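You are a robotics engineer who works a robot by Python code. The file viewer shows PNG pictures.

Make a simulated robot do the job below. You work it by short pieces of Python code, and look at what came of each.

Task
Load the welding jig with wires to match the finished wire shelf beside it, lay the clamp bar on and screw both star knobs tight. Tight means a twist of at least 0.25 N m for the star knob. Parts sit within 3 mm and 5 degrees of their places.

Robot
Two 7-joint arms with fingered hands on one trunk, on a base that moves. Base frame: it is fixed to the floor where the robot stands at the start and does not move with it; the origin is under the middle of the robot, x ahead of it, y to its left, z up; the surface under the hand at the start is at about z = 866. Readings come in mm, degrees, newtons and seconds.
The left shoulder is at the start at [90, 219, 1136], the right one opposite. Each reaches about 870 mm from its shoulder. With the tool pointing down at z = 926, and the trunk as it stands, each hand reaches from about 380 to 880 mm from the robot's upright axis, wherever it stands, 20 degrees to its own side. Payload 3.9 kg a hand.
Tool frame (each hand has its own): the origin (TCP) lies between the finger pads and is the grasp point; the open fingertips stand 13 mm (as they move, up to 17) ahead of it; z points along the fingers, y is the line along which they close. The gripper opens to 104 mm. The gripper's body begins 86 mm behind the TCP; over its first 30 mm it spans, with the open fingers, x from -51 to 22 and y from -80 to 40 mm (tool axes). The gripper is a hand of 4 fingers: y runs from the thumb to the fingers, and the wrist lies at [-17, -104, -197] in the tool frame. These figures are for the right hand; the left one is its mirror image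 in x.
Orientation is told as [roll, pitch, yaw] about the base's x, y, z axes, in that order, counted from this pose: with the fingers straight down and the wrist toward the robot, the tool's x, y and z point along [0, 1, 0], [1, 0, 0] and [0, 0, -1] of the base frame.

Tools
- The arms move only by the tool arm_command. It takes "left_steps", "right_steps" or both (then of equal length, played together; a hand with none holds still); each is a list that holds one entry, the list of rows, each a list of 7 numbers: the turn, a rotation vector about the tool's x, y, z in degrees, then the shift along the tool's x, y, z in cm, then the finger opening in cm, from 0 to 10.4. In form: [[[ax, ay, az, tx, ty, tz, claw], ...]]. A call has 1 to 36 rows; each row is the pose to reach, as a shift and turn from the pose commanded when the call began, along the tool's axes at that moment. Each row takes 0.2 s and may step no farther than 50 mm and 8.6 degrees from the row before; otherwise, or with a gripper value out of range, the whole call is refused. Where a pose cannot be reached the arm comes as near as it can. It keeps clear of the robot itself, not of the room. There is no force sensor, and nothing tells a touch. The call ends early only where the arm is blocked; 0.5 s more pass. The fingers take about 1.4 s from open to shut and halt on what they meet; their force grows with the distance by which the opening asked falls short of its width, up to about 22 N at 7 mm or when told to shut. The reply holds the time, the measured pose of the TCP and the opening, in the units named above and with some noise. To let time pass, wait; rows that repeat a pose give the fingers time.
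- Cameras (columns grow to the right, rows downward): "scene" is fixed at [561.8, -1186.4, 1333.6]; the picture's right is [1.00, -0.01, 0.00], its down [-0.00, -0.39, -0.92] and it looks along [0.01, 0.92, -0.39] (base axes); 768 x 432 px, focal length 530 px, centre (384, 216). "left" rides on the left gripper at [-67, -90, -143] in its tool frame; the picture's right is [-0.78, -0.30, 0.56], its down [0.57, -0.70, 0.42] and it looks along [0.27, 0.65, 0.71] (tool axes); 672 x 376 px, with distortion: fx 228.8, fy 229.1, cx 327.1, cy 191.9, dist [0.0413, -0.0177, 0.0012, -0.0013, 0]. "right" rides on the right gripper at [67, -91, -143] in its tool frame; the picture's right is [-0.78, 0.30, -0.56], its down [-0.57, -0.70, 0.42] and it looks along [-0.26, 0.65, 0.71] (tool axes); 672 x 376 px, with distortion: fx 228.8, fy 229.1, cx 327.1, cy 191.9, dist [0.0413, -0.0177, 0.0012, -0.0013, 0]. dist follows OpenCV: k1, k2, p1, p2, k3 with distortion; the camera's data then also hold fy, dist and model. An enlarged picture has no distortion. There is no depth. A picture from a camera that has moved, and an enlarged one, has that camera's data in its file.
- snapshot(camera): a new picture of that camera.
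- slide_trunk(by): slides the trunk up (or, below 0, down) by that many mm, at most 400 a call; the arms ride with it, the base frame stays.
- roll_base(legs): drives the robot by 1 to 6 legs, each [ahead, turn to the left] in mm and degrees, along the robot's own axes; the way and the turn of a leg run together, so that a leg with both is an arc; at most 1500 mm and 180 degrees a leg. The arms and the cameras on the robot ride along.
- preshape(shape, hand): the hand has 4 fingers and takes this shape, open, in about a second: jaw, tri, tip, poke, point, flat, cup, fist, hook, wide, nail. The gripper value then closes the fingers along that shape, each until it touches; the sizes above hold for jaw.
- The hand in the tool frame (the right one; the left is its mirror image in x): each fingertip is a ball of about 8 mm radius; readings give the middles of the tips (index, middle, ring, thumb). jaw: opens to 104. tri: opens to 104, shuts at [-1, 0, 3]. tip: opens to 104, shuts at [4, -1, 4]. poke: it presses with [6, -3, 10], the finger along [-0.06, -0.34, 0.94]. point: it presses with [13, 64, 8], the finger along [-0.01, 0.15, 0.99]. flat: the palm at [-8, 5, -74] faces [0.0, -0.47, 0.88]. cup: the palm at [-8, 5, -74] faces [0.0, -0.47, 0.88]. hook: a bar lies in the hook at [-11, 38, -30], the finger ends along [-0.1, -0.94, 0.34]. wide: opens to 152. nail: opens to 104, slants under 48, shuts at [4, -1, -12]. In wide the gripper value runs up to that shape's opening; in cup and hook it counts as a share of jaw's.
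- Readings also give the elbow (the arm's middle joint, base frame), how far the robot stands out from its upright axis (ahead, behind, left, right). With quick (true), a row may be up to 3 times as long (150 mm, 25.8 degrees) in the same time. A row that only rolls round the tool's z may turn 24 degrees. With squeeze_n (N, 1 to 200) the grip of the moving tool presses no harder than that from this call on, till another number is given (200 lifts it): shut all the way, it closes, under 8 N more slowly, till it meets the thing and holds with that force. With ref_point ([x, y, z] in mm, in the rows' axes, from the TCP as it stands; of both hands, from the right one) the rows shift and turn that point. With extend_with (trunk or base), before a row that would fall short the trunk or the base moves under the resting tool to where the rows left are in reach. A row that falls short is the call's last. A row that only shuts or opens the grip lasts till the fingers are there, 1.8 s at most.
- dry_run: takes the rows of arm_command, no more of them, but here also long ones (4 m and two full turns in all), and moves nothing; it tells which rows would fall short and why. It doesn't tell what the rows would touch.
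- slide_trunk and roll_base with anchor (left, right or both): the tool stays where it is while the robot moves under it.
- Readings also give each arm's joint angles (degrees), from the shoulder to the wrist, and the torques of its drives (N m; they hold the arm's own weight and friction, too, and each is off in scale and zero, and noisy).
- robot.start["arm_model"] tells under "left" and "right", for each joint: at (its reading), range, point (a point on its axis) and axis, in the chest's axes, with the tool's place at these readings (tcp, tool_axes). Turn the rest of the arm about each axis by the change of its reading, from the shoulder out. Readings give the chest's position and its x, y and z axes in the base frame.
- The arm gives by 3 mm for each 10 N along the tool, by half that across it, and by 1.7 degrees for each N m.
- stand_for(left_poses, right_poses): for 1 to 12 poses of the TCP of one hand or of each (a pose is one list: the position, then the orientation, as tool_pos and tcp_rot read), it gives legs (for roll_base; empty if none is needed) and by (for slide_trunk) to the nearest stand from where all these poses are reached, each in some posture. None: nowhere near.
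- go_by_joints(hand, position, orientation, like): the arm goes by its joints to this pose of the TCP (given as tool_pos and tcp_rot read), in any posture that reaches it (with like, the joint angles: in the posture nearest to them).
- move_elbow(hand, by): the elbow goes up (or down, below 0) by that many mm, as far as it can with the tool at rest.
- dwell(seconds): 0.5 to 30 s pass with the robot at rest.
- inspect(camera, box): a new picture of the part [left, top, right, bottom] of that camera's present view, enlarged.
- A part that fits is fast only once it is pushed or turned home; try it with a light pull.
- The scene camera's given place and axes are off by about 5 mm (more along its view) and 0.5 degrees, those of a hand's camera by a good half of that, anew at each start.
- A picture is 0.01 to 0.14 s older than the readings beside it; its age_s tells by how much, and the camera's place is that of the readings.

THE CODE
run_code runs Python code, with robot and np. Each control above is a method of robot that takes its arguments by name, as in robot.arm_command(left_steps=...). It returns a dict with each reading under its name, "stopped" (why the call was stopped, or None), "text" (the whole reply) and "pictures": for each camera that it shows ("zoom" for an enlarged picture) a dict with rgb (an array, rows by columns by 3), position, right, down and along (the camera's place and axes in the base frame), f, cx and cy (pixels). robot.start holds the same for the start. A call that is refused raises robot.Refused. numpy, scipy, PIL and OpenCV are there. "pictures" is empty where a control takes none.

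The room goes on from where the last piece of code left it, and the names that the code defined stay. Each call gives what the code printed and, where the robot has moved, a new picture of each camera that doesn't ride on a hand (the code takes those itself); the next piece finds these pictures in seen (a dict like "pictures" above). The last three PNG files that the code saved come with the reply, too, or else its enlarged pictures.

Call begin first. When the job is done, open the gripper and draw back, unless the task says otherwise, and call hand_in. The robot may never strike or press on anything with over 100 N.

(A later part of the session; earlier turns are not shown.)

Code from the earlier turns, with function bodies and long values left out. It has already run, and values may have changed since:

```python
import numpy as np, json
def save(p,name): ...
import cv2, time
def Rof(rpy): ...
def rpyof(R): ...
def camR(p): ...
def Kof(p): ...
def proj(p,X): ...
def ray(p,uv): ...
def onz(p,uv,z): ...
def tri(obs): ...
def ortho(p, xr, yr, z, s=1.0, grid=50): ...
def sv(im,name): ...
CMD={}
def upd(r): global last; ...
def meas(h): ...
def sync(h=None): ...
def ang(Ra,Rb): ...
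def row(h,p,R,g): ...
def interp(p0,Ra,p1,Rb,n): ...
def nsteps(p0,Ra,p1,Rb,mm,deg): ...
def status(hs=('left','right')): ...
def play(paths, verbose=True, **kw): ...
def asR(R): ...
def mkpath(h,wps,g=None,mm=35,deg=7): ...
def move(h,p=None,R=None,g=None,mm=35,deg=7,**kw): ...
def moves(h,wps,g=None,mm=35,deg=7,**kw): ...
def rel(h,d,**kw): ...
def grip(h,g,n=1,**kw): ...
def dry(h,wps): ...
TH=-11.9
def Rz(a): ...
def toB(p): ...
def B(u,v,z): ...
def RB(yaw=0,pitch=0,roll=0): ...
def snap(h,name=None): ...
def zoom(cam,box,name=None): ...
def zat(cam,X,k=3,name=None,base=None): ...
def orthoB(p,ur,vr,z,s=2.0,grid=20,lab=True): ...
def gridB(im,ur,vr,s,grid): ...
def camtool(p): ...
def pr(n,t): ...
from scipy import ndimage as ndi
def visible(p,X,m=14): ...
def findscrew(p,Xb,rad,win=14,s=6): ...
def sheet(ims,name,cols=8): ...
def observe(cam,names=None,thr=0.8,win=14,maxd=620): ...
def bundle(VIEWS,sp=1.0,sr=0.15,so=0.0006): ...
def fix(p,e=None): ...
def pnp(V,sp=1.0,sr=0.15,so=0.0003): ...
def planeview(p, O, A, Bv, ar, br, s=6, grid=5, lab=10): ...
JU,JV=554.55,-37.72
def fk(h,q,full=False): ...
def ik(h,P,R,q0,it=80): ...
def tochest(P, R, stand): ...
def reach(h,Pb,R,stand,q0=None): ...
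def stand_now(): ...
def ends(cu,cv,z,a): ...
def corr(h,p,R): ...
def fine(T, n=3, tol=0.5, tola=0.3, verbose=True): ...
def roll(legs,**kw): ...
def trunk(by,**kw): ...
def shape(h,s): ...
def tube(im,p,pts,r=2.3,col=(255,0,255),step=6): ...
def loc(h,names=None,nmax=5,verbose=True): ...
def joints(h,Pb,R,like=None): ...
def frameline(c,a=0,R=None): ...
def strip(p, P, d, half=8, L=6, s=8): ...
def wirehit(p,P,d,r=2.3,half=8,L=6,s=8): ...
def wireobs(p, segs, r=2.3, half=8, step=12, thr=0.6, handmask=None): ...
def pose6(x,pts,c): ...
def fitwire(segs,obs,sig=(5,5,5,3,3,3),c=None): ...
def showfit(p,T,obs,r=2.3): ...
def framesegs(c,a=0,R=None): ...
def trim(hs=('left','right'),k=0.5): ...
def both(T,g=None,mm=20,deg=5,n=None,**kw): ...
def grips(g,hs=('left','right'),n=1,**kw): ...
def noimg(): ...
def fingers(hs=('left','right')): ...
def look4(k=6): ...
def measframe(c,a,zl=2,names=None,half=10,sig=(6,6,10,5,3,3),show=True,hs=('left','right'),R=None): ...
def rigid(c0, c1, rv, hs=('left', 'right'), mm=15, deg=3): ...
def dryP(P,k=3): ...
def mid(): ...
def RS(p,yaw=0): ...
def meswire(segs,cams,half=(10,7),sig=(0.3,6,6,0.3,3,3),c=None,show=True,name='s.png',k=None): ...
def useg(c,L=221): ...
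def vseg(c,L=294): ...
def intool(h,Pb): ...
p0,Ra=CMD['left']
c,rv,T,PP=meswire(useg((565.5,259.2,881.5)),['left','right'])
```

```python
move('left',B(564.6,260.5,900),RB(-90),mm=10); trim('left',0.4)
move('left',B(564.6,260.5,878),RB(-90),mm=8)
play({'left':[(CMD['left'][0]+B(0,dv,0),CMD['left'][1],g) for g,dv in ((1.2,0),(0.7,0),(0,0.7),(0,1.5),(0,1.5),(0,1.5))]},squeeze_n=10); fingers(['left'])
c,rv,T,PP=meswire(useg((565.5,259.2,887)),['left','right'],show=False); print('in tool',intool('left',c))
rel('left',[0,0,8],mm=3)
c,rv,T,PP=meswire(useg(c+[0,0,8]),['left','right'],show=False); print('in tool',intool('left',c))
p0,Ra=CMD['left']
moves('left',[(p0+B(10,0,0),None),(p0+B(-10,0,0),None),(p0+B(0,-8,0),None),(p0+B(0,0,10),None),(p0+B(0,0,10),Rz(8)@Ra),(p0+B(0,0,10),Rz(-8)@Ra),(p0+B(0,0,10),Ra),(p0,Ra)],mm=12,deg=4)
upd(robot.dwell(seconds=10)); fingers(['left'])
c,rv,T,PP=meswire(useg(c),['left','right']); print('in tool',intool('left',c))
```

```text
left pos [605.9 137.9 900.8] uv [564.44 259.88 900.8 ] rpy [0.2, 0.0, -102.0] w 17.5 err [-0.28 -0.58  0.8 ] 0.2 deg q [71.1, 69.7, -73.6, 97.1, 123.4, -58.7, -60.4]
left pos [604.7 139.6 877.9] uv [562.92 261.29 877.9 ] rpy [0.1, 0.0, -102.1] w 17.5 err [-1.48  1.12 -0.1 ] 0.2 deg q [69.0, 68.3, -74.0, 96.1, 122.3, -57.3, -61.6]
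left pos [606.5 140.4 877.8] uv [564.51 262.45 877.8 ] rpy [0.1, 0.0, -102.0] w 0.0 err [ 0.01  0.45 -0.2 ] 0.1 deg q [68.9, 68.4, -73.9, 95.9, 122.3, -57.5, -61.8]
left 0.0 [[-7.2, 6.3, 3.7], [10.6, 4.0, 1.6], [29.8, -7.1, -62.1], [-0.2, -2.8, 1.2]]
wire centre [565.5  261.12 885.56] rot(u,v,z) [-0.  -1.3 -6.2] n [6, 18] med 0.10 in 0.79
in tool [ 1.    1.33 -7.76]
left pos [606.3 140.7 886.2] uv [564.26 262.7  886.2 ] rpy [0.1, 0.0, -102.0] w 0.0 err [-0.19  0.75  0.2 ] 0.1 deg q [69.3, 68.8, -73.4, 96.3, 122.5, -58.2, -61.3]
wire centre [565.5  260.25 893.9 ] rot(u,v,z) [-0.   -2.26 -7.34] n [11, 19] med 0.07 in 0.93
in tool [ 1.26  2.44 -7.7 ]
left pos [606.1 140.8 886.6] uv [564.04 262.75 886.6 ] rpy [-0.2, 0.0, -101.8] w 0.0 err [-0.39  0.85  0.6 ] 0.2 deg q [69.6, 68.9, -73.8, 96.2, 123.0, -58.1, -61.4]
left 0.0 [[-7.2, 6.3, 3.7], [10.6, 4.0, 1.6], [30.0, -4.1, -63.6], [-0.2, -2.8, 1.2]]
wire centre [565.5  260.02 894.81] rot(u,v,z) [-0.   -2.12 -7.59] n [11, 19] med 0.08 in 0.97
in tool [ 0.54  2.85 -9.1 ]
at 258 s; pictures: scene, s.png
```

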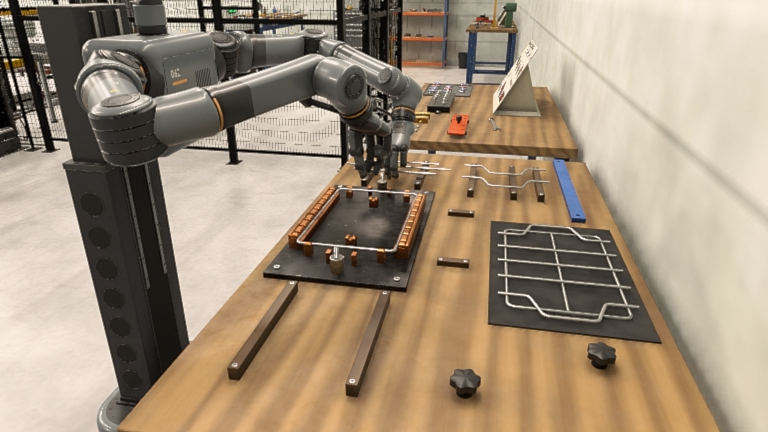

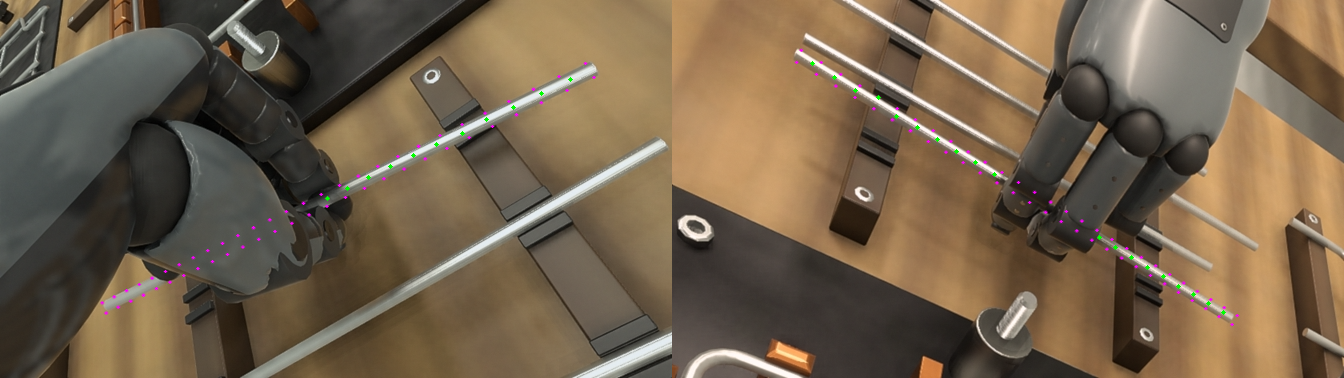

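```python
play(rigid(c,[565.5,259.4,c[2]],-rv,hs=['left'],mm=4,deg=2.5))
c,rv,T,PP=meswire(useg([565.5,259.4,c[2]]),['left','right'],show=False)
play(rigid(c,[565.5,259.4,882.5],-rv,hs=['left'],mm=3,deg=2.5))
c,rv,T,PP=meswire(useg([565.5,259.4,882.5]),['left','right'],show=False)
def opencradle(h,dy=2.0,g1=1.6,dyaw=0):
    p0,Ra=CMD[h]; gs=[0.35,0.7,1.05,1.4]+([g1] if g1>=1.7 else [1.4])+[max(g1,1.4) if g1>=1.7 else 1.4]; fs=[0.4,0.8,1,1,1,1]
    return play({h:[(p0+Ra[:,1]*dy*f,Rz(dyaw*f)@Ra,g) for g,f in zip(gs,fs)]})
opencradle('left',1.5,1.75,-7)
rel('left',[0,0,35],mm=8); trim('left',0.4)
c,rv,T,PP=meswire(useg((565.5,259.2,881.5)),['left','right'])
```

```text
left pos [604.5 140.  885.8] uv [562.64 261.64 885.8 ] rpy [-2.2, 0.3, -94.4] w 0.0 err [-1.27  0.7  -0.24] 0.2 deg q [69.9, 70.2, -75.0, 98.3, 121.3, -54.4, -52.9]
wire centre [565.5  259.59 894.23] rot(u,v,z) [ 0.    0.03 -0.13] n [11, 18] med 0.03 in 0.90
left pos [605.9 138.7 874.5] uv [564.28 260.66 874.5 ] rpy [-2.2, 0.3, -94.4] w 0.0 err [ 0.17 -0.41  0.18] 0.3 deg q [68.9, 69.2, -75.1, 97.5, 120.7, -53.7, -53.5]
wire centre [565.5  258.87 882.7 ] rot(u,v,z) [ 0.   -0.74 -0.27] n [11, 18] med 0.10 in 0.83
left pos [604.7 138.  874.6] uv [563.25 259.73 874.6 ] rpy [-2.2, 0.1, -101.1] w 19.7 err [-0.92  0.38  0.29] 0.1 deg q [71.4, 67.5, -76.4, 94.2, 124.8, -58.3, -61.1]
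left pos [604.4 137.4 909.6] uv [563.08 259.08 909.6 ] rpy [-2.1, 0.1, -101.1] w 19.8 err [-1.22 -0.22  0.29] 0.1 deg q [73.5, 69.5, -74.3, 95.7, 125.6, -61.3, -58.7]
wire centre [565.5  259.1  881.62] rot(u,v,z) [ 0.   -0.   -0.09] n [13, 24] med 0.04 in 0.92
at 264 s; pictures: scene, s.png
```

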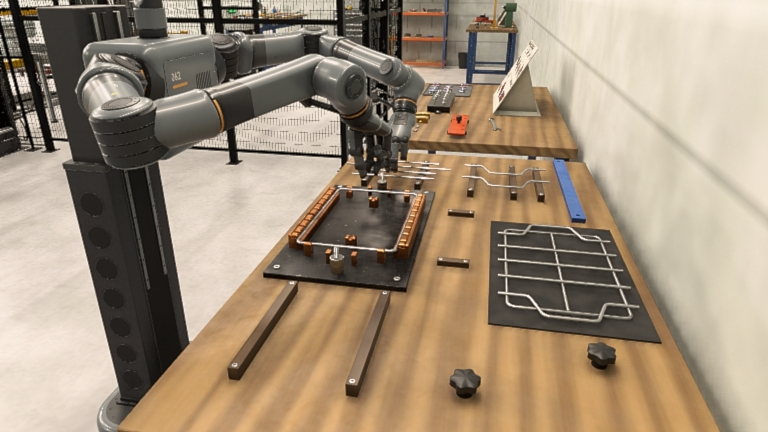

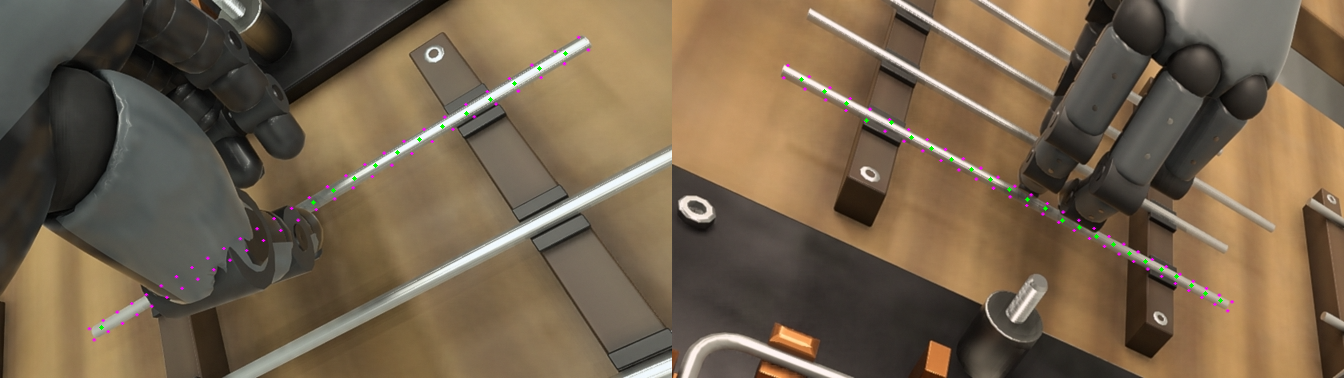

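```python
src='''
def wire_ends(sg,PP,name='e.png',which=(0,1),win=10):
    a,b=np.array(sg,float); d=(b-a)/np.linalg.norm(b-a); ims=[]; out=[]
    for P,pm in PP:
        for k in which:
            E=(a,b)[k]; sgn=(-1,1)[k]; X=B(*E)
            if pm is not None and not visible(pm,X,3): continue
            uv=proj(P,X); H,W=P['rgb'].shape[:2]
            if not(4<uv[0]<W-4 and 4<uv[1]<H-4): continue
            w=toB(X-P['position']); w/=np.linalg.norm(w); n=np.cross(w,d); sn=np.linalg.norm(n); n/=sn; ex=2.5*abs(w@d)/sn
            im=planeview(P,E+sgn*d*ex,d*sgn,n,(-win,win),(-6,6),10,0)
            pr=np.log(im[48:72].astype(float).mean(0)+12); F=np.stack([pr.mean(1),3*(pr[:,0]-pr[:,2])],1)
            G=np.linalg.norm(ndi.gaussian_filter1d(F,4,axis=0,order=1),axis=1); i=G[10:-10].argmax()+10; t=i/10-win
            for x in range(-win,win+1): cv2.line(im,((x+win)*10,0),((x+win)*10,12 if x%5==0 else 5),(0,255,0),1)
            cv2.line(im,(win*10,0),(win*10,30),(0,255,0),1); cv2.line(im,(i,90),(i,120),(255,0,0),1)
            cv2.putText(im,'%s %d %.1f'%(P.get('hand','scene'),k,t),(2,116),0,0.4,(255,255,0),1); ims.append(im); out.append((P.get('hand','scene'),k,round(t*sgn,1)))
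    sheet(ims,name,4); print('end shifts along axis',out); return out
'''
open('h14.py','w').write(src); exec(src)
move('right',B(560,60,990),RB(75),verbose=False)
moves('left',[(B(564.5,260,925),RB(-90)),(B(564.5,343.9,925),RB(-90))],mm=20); trim('left',0.4)
c,rv,T,PP=meswire(useg((565.5,343.4,881.5),294),['left','right','scene'])
wire_ends(T[0],PP)
```

```text
left pos [622.9 218.5 924.4] uv [564.46 342.25 924.4 ] rpy [-0.1, -0.1, -102.1] w 19.8 err [-0.38 -1.61 -0.6 ] 0.2 deg q [71.1, 76.9, -71.5, 91.7, 130.4, -67.9, -70.2]
wire centre [565.5  343.58 881.76] rot(u,v,z) [0.   0.02 0.02] n [20, 29, 31] med 0.11 in 0.91
end shifts along axis [('left', 0, np.float64(0.1)), ('left', 1, np.float64(-2.4)), ('right', 0, np.float64(-0.2)), ('scene', 0, np.float64(-4.2)), ('scene', 1, np.float64(-1.6))]
at 267 s; pictures: scene, s.png, e.png
```

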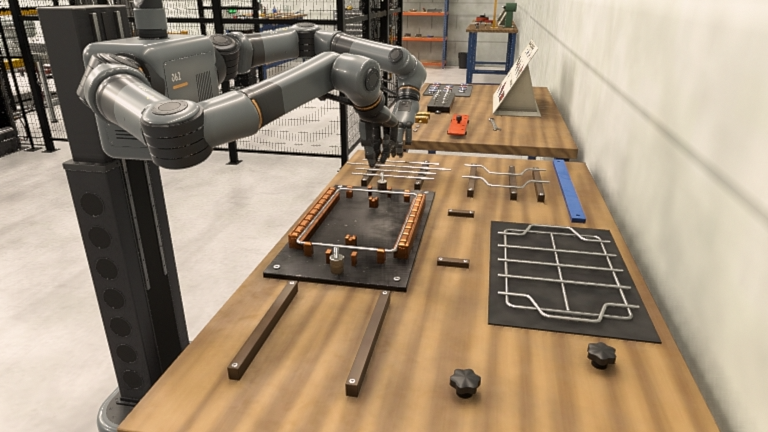

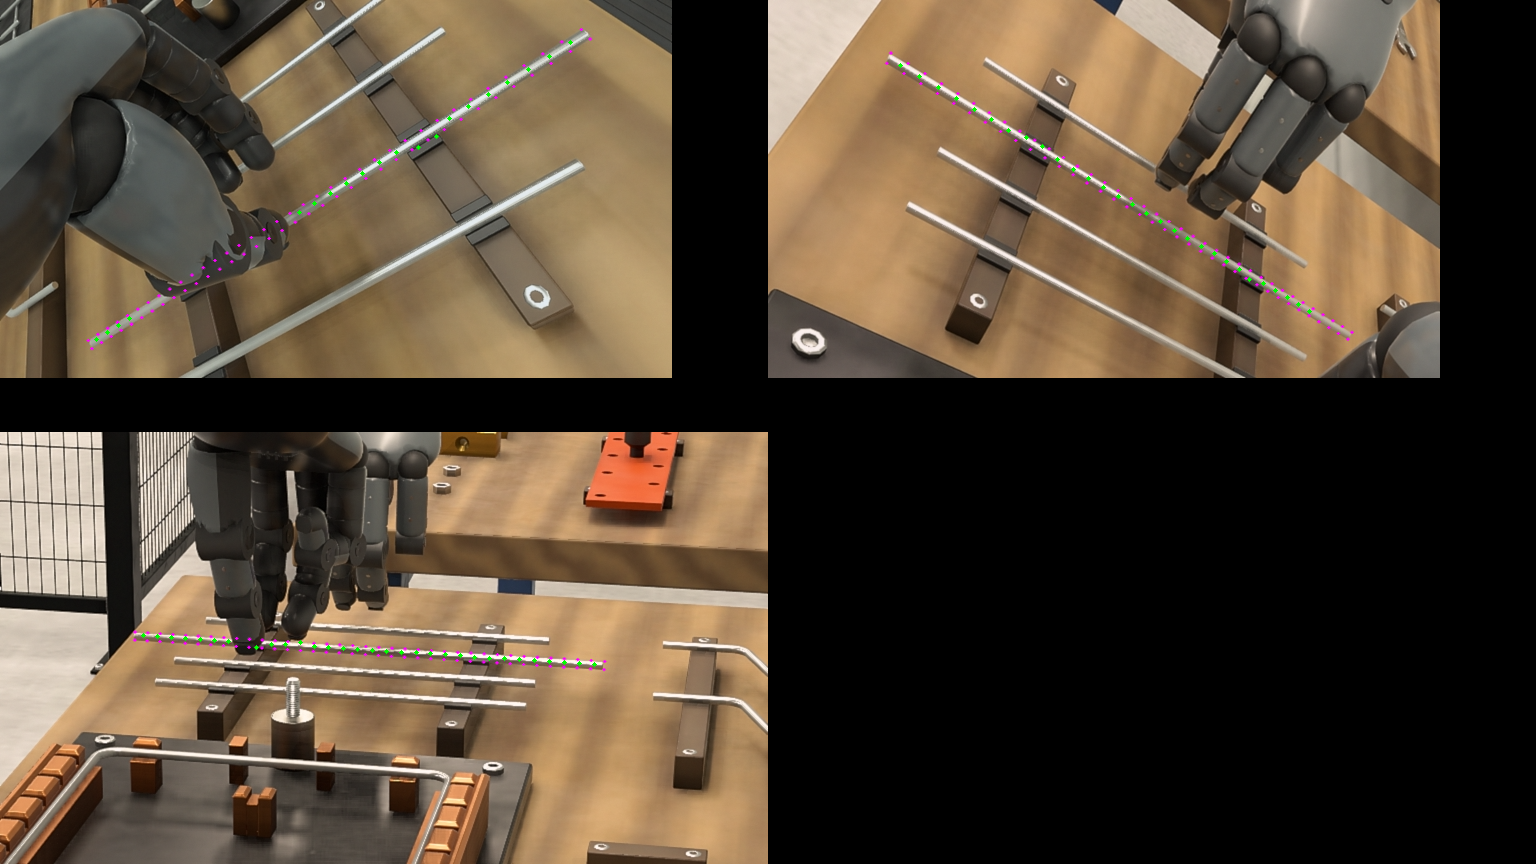

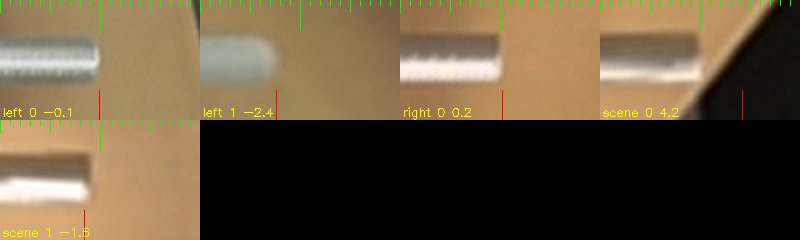

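```python
move('left',B(563.9,344.4,900),RB(-90),g=1.4,mm=10); trim('left',0.4)
move('left',B(563.9,344.4,878),RB(-90),mm=8)
def closecradle(h,sq=10):
    p0,Ra=CMD[h]
    return play({h:[(p0-Ra[:,1]*dv,Ra,g) for g,dv in ((0.9,0),(0,0.7),(0,1.5),(0,1.5),(0,1.5))]},squeeze_n=sq)
closecradle('left'); fingers(['left'])
rel('left',[0,0,8],mm=3)
def rotsegs(segs,rv,c1=None):
    S=np.array(segs,float); c=S.reshape(-1,3).mean(0); x=np.r_[(np.zeros(3) if c1 is None else np.array(c1)-c),rv]
    return pose6(x,S.reshape(-1,3),c).reshape(S.shape)
c,rv,T,PP=meswire(rotsegs(useg((564.9,343,894),293),[0,-2,-6]),['left','right'],half=(14,8,7)); print('in tool',intool('left',c)); print(T)
wire_ends(T[0],PP)
```

```text
left pos [623.6 221.7 898.4] uv [564.48 345.52 898.4 ] rpy [-0.1, 0.0, -102.1] w 13.6 err [ 0.8   0.98 -1.6 ] 0.2 deg q [68.7, 75.7, -71.8, 91.0, 129.4, -66.2, -71.7]
left pos [623.4 221.2 879.2] uv [564.39 344.99 879.2 ] rpy [-0.1, 0.0, -102.1] w 14.5 err [0.6  0.48 1.2 ] 0.2 deg q [65.5, 73.4, -71.7, 89.5, 127.7, -64.1, -73.4]
left pos [623.4 222.9 880.3] uv [564.04 346.66 880.3 ] rpy [-0.1, 0.1, -102.0] w 0.0 err [0.29 0.71 2.3 ] 0.2 deg q [65.4, 73.6, -71.6, 89.4, 127.7, -64.2, -73.5]
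left 0.0 [[-7.7, 7.3, 3.7], [11.4, 3.1, 2.8], [29.9, -7.5, -59.7], [0.2, -4.0, 2.3]]
left pos [623.1 223.1 886.1] uv [563.7  346.79 886.1 ] rpy [-0.1, 0.1, -102.0] w 0.0 err [-0.01  0.91  0.1 ] 0.2 deg q [65.8, 74.2, -71.1, 89.9, 127.9, -64.9, -73.0]
wire centre [564.9  344.87 894.74] rot(u,v,z) [-0.   -1.78 -1.59] n [15, 24] med 0.03 in 1.00
in tool [ 1.18  1.9  -8.65]
[[[420.   364.22 885.14]
  [709.8  325.53 904.35]]]
end shifts along axis [('left', 0, np.float64(-8.8)), ('right', 0, np.float64(-0.9))]
at 272 s; pictures: scene, s.png, e.png
```

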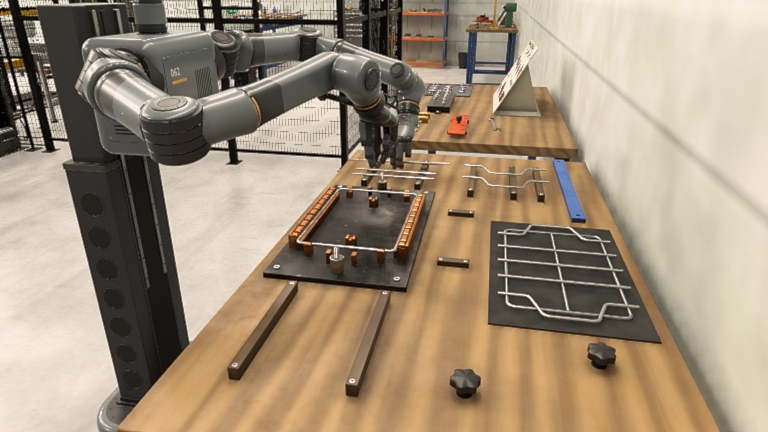

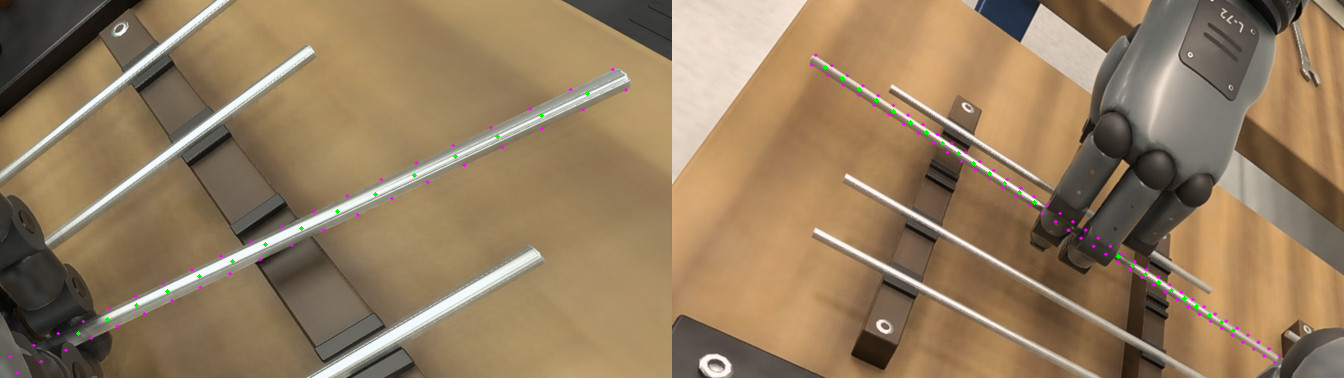

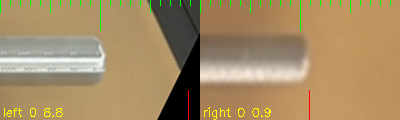

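```python
src='''
def attach(h,T):
    p,R=CMD[h]; S=np.array(T,float); HELD[h]=((S.reshape(-1,3)@Rz(TH).T-p)@R).reshape(S.shape)
def held(h):
    p,R=CMD[h]; S=HELD[h]; return toB(S.reshape(-1,3)@R.T+p).reshape(S.shape)
def rot_between(a,b):
    a=a/np.linalg.norm(a); b=b/np.linalg.norm(b); w=np.cross(a,b); s=np.linalg.norm(w)
    return np.zeros(3) if s<1e-9 else w/s*np.degrees(np.arctan2(s,a@b))
def put(h,c1,d1,gain=1.0,**kw):
    S=held(h); a,b=S[0][0],S[-1][1]; rv=rot_between(b-a,np.array(d1,float))*gain
    return play(rigid((a+b)/2,c1,rv,hs=[h],**kw))
def remeas(h,cams,ends=False,half=(10,7),show=True,k=None):
    S=held(h); a,b=S[0][0],S[-1][1]; d=np.abs(b-a); ax=int(d.argmax()); sig=[6,6,6,3,3,3]; sig[ax]=0.2; sig[3+ax]=0.2
    c,rv,T,PP=meswire(S,cams,half,sig,show=show,k=k); attach(h,T); print('ends',T[0][0],T[-1][1],'in tool',intool(h,c))
    if ends: wire_ends(T[0],PP)
    return T,PP
def shiftheld(h,s):
    S=HELD[h]; d=S[-1][1]-S[0][0]; HELD[h]=S+s*d/np.linalg.norm(d)
'''
open('h15.py','w').write(src); exec(src); HELD={}
attach('left',T); shiftheld('left',-0.6)
put('left',[564.3,344,900],[1,-0.133,0],mm=3,deg=1.5)
put('left',[564.3,344,945],[1,-0.133,0],mm=10,deg=1.5)
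T,PP=remeas('left',['left','right'],show=False)
move('right',B(480,-330,1000),RB(30))
P=rigid(held('left')[0].mean(0),[JU,JV,945],[0,0,97.6],hs=['left'],mm=16,deg=4); print(len(P['left']),dryP(P)[:200])
```

```text
left pos [624.6 222.2 891.6] uv [565.36 346.22 891.6 ] rpy [-3.6, 0.8, -101.7] w 0.0 err [2.23 0.75 0.25] 0.4 deg q [67.2, 72.2, -71.4, 87.1, 128.0, -68.6, -70.5]
left pos [623.7 221.9 937.9] uv [564.54 345.74 937.9 ] rpy [-3.6, 0.7, -101.8] w 0.0 err [1.33 0.45 1.55] 0.3 deg q [69.7, 74.8, -68.7, 89.1, 129.0, -72.4, -67.4]
wire centre [564.3  343.92 944.81] rot(u,v,z) [-0.   -0.22  0.58] n [15, 27] med 0.06 in 0.90
ends [418.89 361.75 944.26] [709.71 326.09 945.36] in tool [-0.68  1.74 -6.9 ]
right pos [ 400.3 -423.   998.3] uv [ 478.92 -331.37  998.3 ] rpy [0.0, -0.2, 18.1] w 14.1 err [-1.34 -1.11 -1.7 ] 0.2 deg q [36.4, 125.6, -46.9, 121.8, 132.6, -35.1, -27.0]
27 every row is in reach
left fingertips at the last pose, as now bent (base frame): [[539.0, -159.0, 933.0], [538.0, -141.0, 932.0], [533.0, -118.0, 998.0], [531.0, -152.0, 934.0]]
at 278 s; pictures: scene, 974_zoom.png, 975_zoom.png, 977_zoom.png
```

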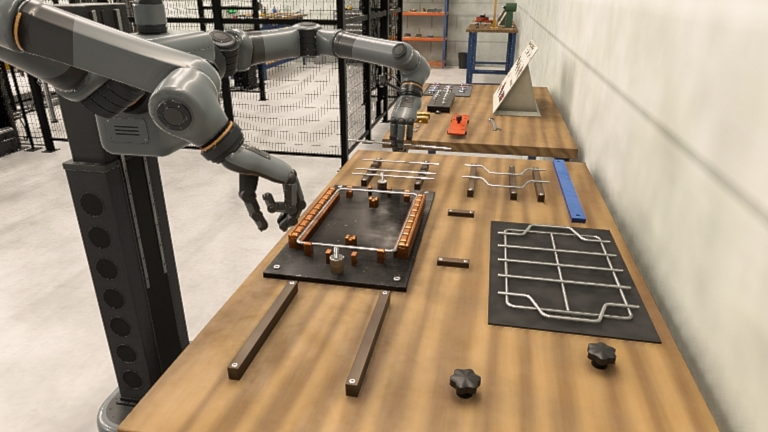

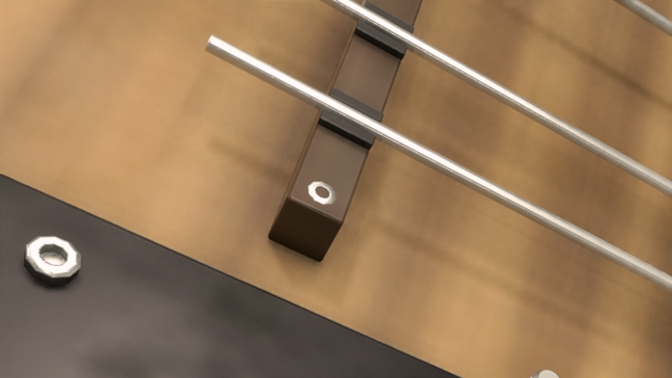

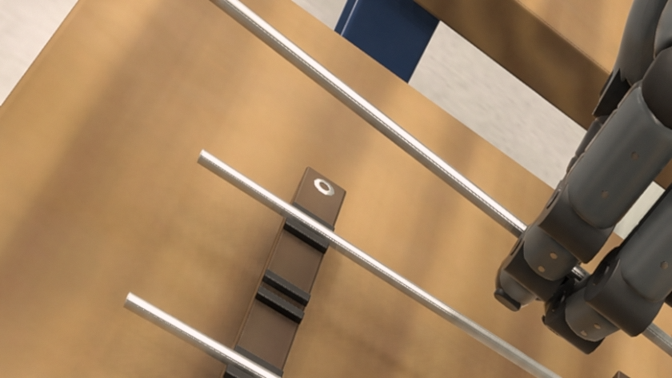

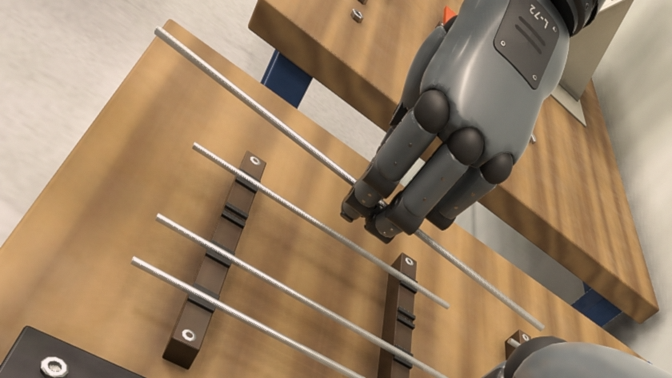

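```python
rel('left',[0,0,20],mm=8,verbose=False)
P=rigid(held('left')[0].mean(0),[JU,JV,965],[0,0,97],hs=['left'],mm=16,deg=4); play(P)
put('left',[JU,JV,925],[0,1,0],mm=8)
T,PP=remeas('left',['left','right','scene'],ends=True)
```

```text
left pos [ 534.8 -151.8  955.5] uv [554.61 -38.26 955.5 ] rpy [-3.4, 0.1, -4.9] w 0.0 err [ 1.13  0.33 -1.04] 0.5 deg q [90.4, 27.2, -86.0, 102.6, 53.1, -82.1, 107.2]
left pos [ 534.4 -151.9  916.4] uv [554.24 -38.44 916.4 ] rpy [-3.8, 0.6, -5.1] w 0.0 err [ 0.73  0.27 -0.15] 0.3 deg q [86.8, 25.7, -88.6, 101.0, 49.2, -79.5, 108.7]
wire centre [556.62 -37.72 924.89] rot(u,v,z) [-0.48  0.   -0.75] n [15, 16, 15] med 0.15 in 0.98
ends [ 554.7  -184.2   926.11] [558.53 108.76 923.67] in tool [-0.13  2.36 -8.52]
end shifts along axis [('left', 0, np.float64(-8.4)), ('right', 0, np.float64(6.3)), ('scene', 0, np.float64(4.0)), ('scene', 1, np.float64(1.4))]
at 287 s; pictures: scene, s.png, e.png
```

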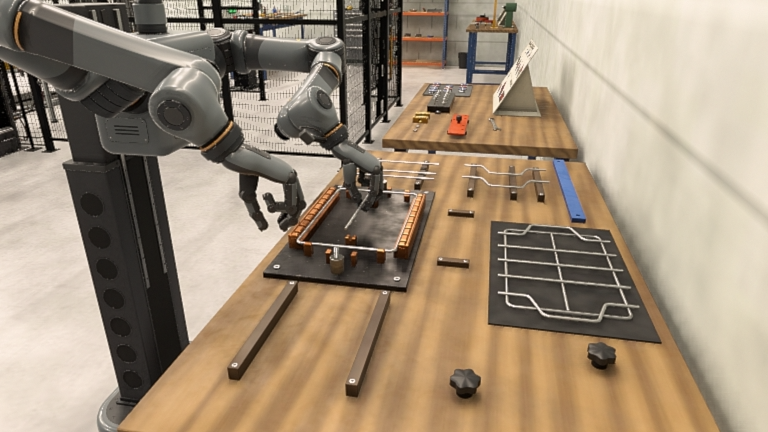

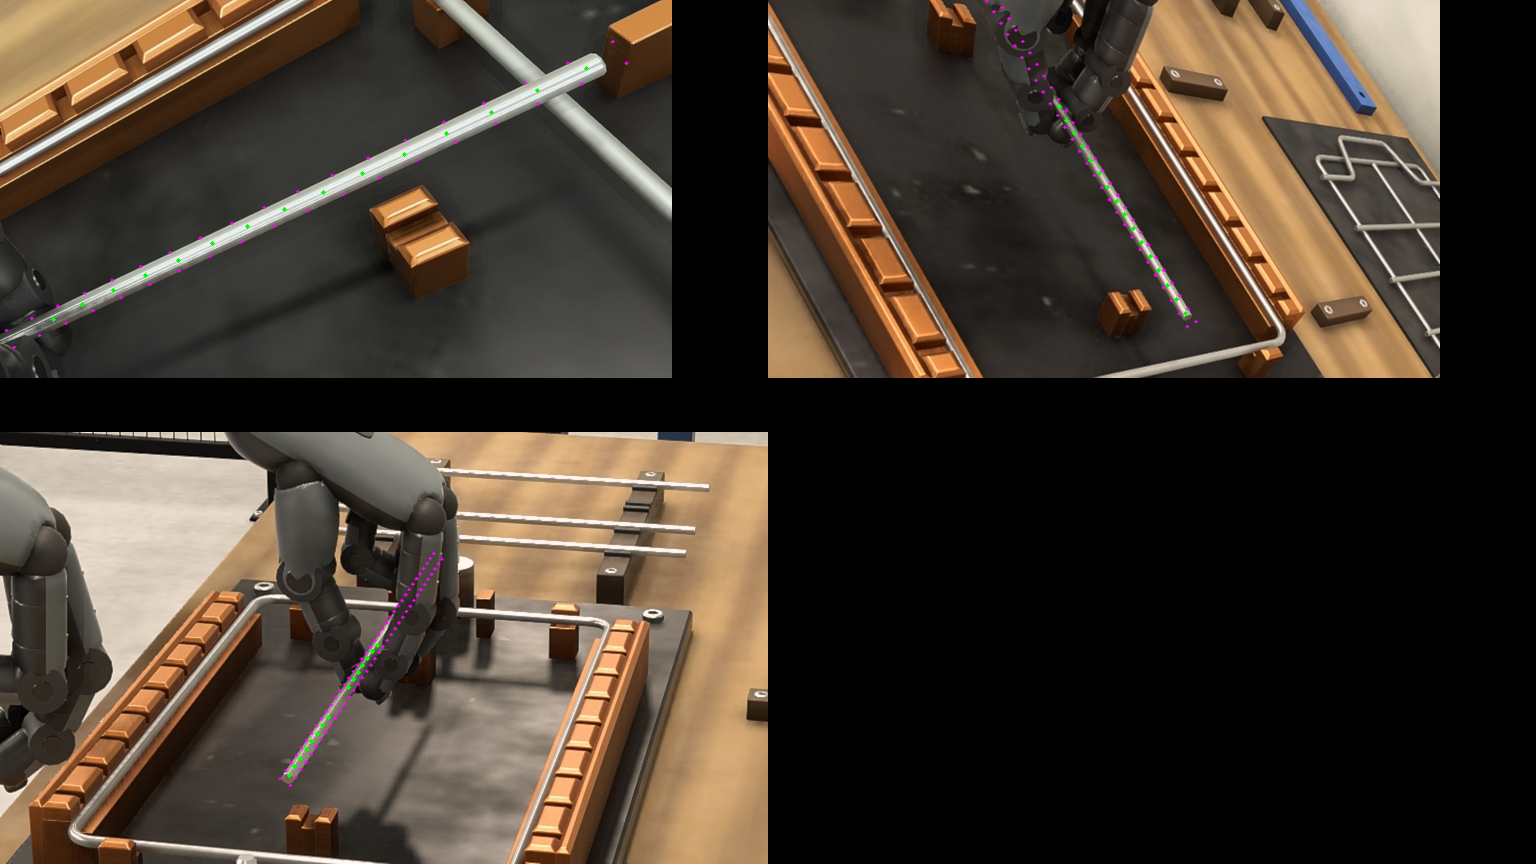

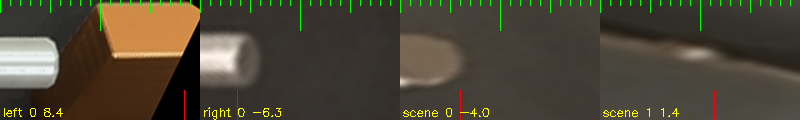

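```python
shiftheld('left',4.1)
put('left',[JU,JV+0.3,900.5],[0,1,0],mm=5)
T,PP=remeas('left',['left','right','scene'],ends=True,half=(8,7))
P=PP[0][0]
sv(np.vstack([planeview(PP[0][0],(JU,JV,890.8),(0,-1,0),(1,0,0),(90,170),(-25,25),8,5,10),planeview(PP[0][0],(JU,JV,T[0][0][2]),(0,-1,0),(1,0,0),(90,170),(-25,25),8,5,10)]),'o1.png')
```

```text
left pos [ 531.5 -154.6  890.7] uv [551.96 -41.68 890.7 ] rpy [-3.2, 0.3, -3.9] w 0.0 err [ 0.62  0.83 -1.45] 0.4 deg q [86.9, 23.4, -92.0, 99.0, 48.2, -78.4, 111.6]
wire centre [554.12 -37.42 899.84] rot(u,v,z) [ 0.13 -0.    0.25] n [15, 18, 14] med 0.12 in 0.91
ends [ 554.76 -183.92  899.51] [553.48 109.08 900.16] in tool [ 3.4   2.69 -9.35]
end shifts along axis [('left', 0, np.float64(0.1)), ('right', 0, np.float64(-2.4)), ('scene', 0, np.float64(-8.0)), ('scene', 1, np.float64(-6.9))]
at 289 s; pictures: scene, s.png, e.png, o1.png
```

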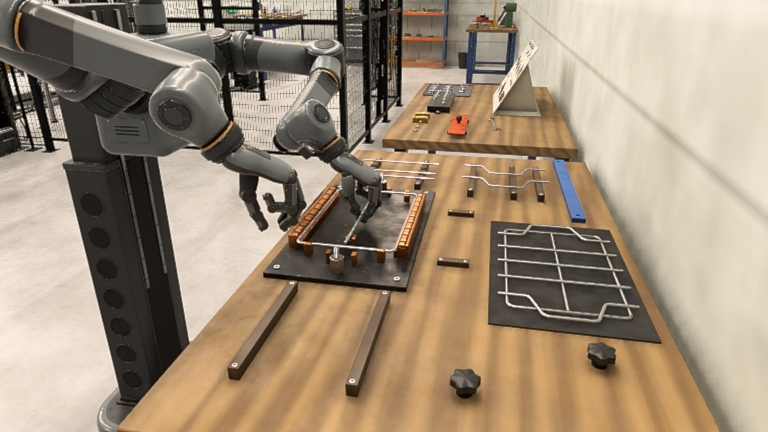

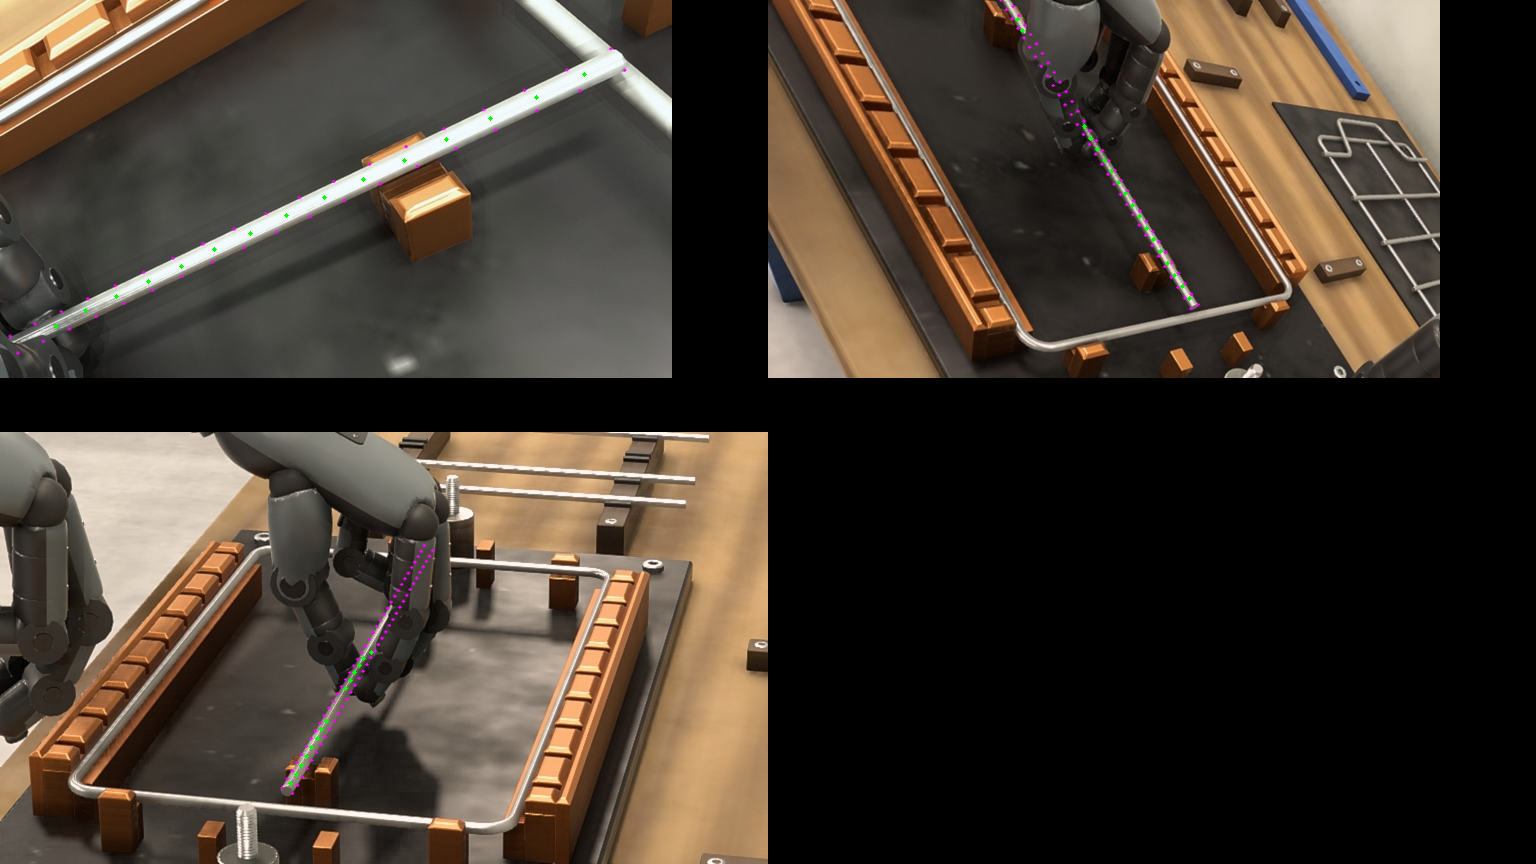

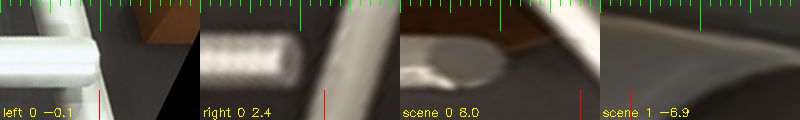

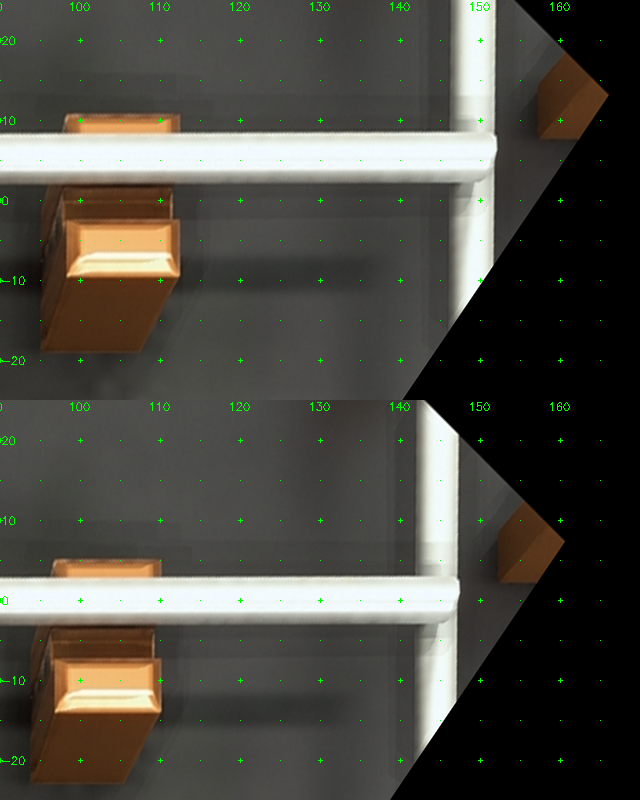

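```python
put('left',[JU,-36.8,896],[0,1,0],mm=2.5)
put('left',[JU,-36.8,893.2],[0,1,0],mm=1.5)
T,PP=remeas('left',['left','right','scene'],half=(8,7),show=False)
opencradle('left',2.0,1.75,-7)
rel('left',[0,0,35],mm=6); trim('left',0.4)
c,rv,T,PP=meswire(vseg((JU,-36.8,891),293),['left','right','scene'],(8,7),(6,0.2,6,3,0.2,3)); print(T); wire_ends(T[0],PP)
```

```text
left pos [ 533.5 -154.1  887.7] uv [553.81 -40.78 887.7 ] rpy [-3.3, 0.3, -4.4] w 0.0 err [ 2.1   0.81 -0.62] 0.3 deg q [86.5, 23.4, -92.3, 98.9, 47.6, -77.8, 111.3]
left pos [ 532.3 -153.7  884. ] uv [552.55 -40.63 884.  ] rpy [-3.3, 0.3, -4.4] w 0.0 err [ 0.9   1.21 -1.52] 0.3 deg q [86.2, 23.2, -92.5, 98.6, 47.3, -77.6, 111.4]
wire centre [554.69 -36.8  892.77] rot(u,v,z) [-0.39  0.   -0.16] n [15, 19, 17] med 0.13 in 0.96
ends [ 554.29 -183.3   893.76] [555.09 109.7  891.78] in tool [ 3.01  2.57 -8.97]
left pos [ 534.2 -154.9  885.9] uv [554.66 -41.42 885.9 ] rpy [-3.6, 0.3, -11.2] w 19.2 err [0.8  0.17 0.39] 0.3 deg q [85.7, 25.6, -92.9, 100.0, 45.7, -72.4, 105.9]
left pos [ 533.6 -155.5  920.2] uv [554.2  -42.13 920.2 ] rpy [-3.6, 0.3, -11.2] w 18.9 err [ 0.2  -0.43 -0.31] 0.3 deg q [87.8, 27.3, -89.5, 102.2, 48.9, -75.0, 103.9]
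wire centre [554.91 -36.8  891.74] rot(u,v,z) [ 0.06  0.   -0.  ] n [21, 21, 11] med 0.10 in 0.98
[[[ 554.9  -183.3   891.6 ]
  [ 554.92  109.7   891.89]]]
end shifts along axis [('left', 0, np.float64(-4.6)), ('left', 1, np.float64(4.3)), ('right', 0, np.float64(2.3)), ('scene', 0, np.float64(6.2)), ('scene', 1, np.float64(4.1))]
at 293 s; pictures: scene, s.png, e.png
```

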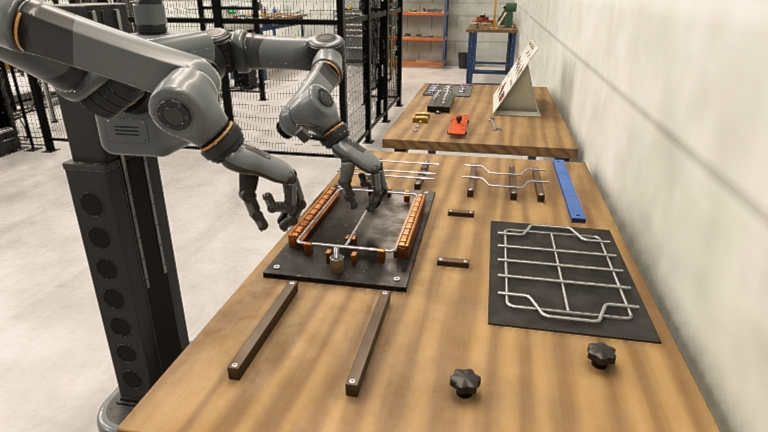

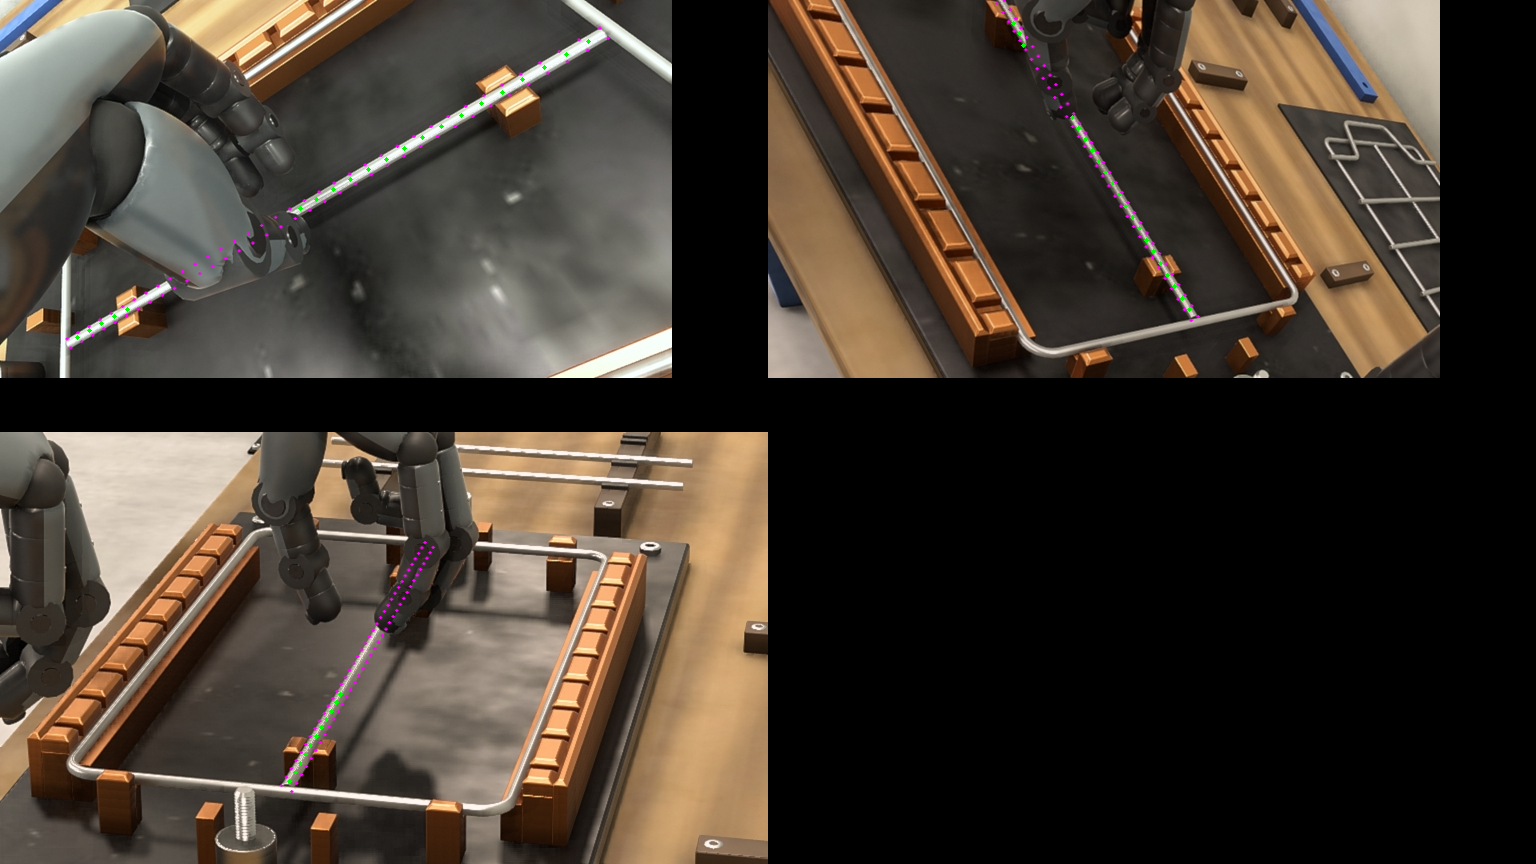

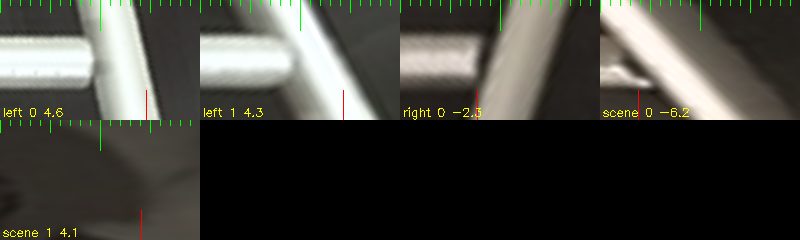

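```python
src='''
def truetool(h):
    e=loc(h,nmax=4,verbose=False); p=snap(h); a=fix(p); b=fix(p,e); t,R=meas(h)
    dR=camR(b).T@camR(a); return b['position']+dR@(t-a['position']),dR@R
def settle(h,Pb,R,n=2,tol=0.45):
    for i in range(n):
        t,Rt=truetool(h); d=B(*Pb)-t
        print('true',toB(t),'off',toB(-d))
        if np.abs(toB(d)).max()<tol: break
        CMD[h]=(CMD[h][0]*0.2+0.8*t,CMD[h][1]); move(h,B(*Pb),R,verbose=False)
def pinchwire(u,v,zt=885.3,sq=8):
    h='left'; move(h,B(u-1.0,v,905),RB(-90),g=1.4,mm=20,verbose=False); trim(h,0.5)
    move(h,B(u-1.0,v,zt),RB(-90),mm=7,verbose=False); settle(h,(u-1.0,v,zt),RB(-90))
    grip(h,0.9,n=2,verbose=False); grip(h,0.0,n=3,squeeze_n=sq); fingers([h])
    rel(h,[0,0,7],mm=3.5,verbose=False)
    c,rv,T,PP=meswire(useg((u,v,890),220.5),['left','right'],half=(14,8,7)); attach(h,T)
    t,R=truetool(h); print('in tool',R.T@(B(*c)-t)); fingers([h]); return c,rv,T,PP
'''
open('h16.py','w').write(src); exec(src)
moves('left',[(CMD['left'][0]+[0,0,45],None),(B(564.5,259.2,965),RB(-90)),(B(564.5,259.2,925),RB(-90))],g=1.4); trim('left',0.5)
joints('right',(540,-150,1010),RB(50))
move('right',B(540,-20,1000),RB(70))
c,rv,T,PP=meswire(useg((565,259.2,881.6),220.5),['left','right','scene']); wire_ends(T[0],PP)
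```

```text
left pos [607.1 137.4 925.5] uv [565.72 259.63 925.5 ] rpy [-0.2, 0.1, -101.9] w 13.2 err [1.28 0.17 0.5 ] 0.2 deg q [72.8, 70.4, -72.8, 97.3, 124.4, -60.8, -59.0]
like [ 31.19  81.43 -20.28 121.8   93.8  -63.88  -5.14] 2.865142229742173e-13 22.195245532348167
right pos [ 497.1 -258.3 1009.8] uv [ 539.68 -150.24 1009.8 ] rpy [0.0, 0.2, 37.8] w 14.1 err [-0.36 -0.17 -0.2 ] 0.4 deg q [30.9, 80.5, -20.0, 121.7, 92.9, -64.5, -4.8]
right pos [ 523.9 -130.8  999.7] uv [539.61 -19.96 999.7 ] rpy [-0.2, -0.2, 57.9] w 14.1 err [-0.37  0.12 -0.3 ] 0.3 deg q [47.0, 61.0, -33.9, 117.8, 88.6, -71.6, -11.2]
wire centre [565.   258.96 881.69] rot(u,v,z) [-0.   -0.07 -0.12] n [13, 24, 24] med 0.13 in 0.92
end shifts along axis [('left', 0, np.float64(-1.0)), ('right', 0, np.float64(-1.2)), ('right', 1, np.float64(-1.6)), ('scene', 0, np.float64(-1.4)), ('scene', 1, np.float64(-2.0))]
at 300 s; pictures: scene, s.png, e.png
```

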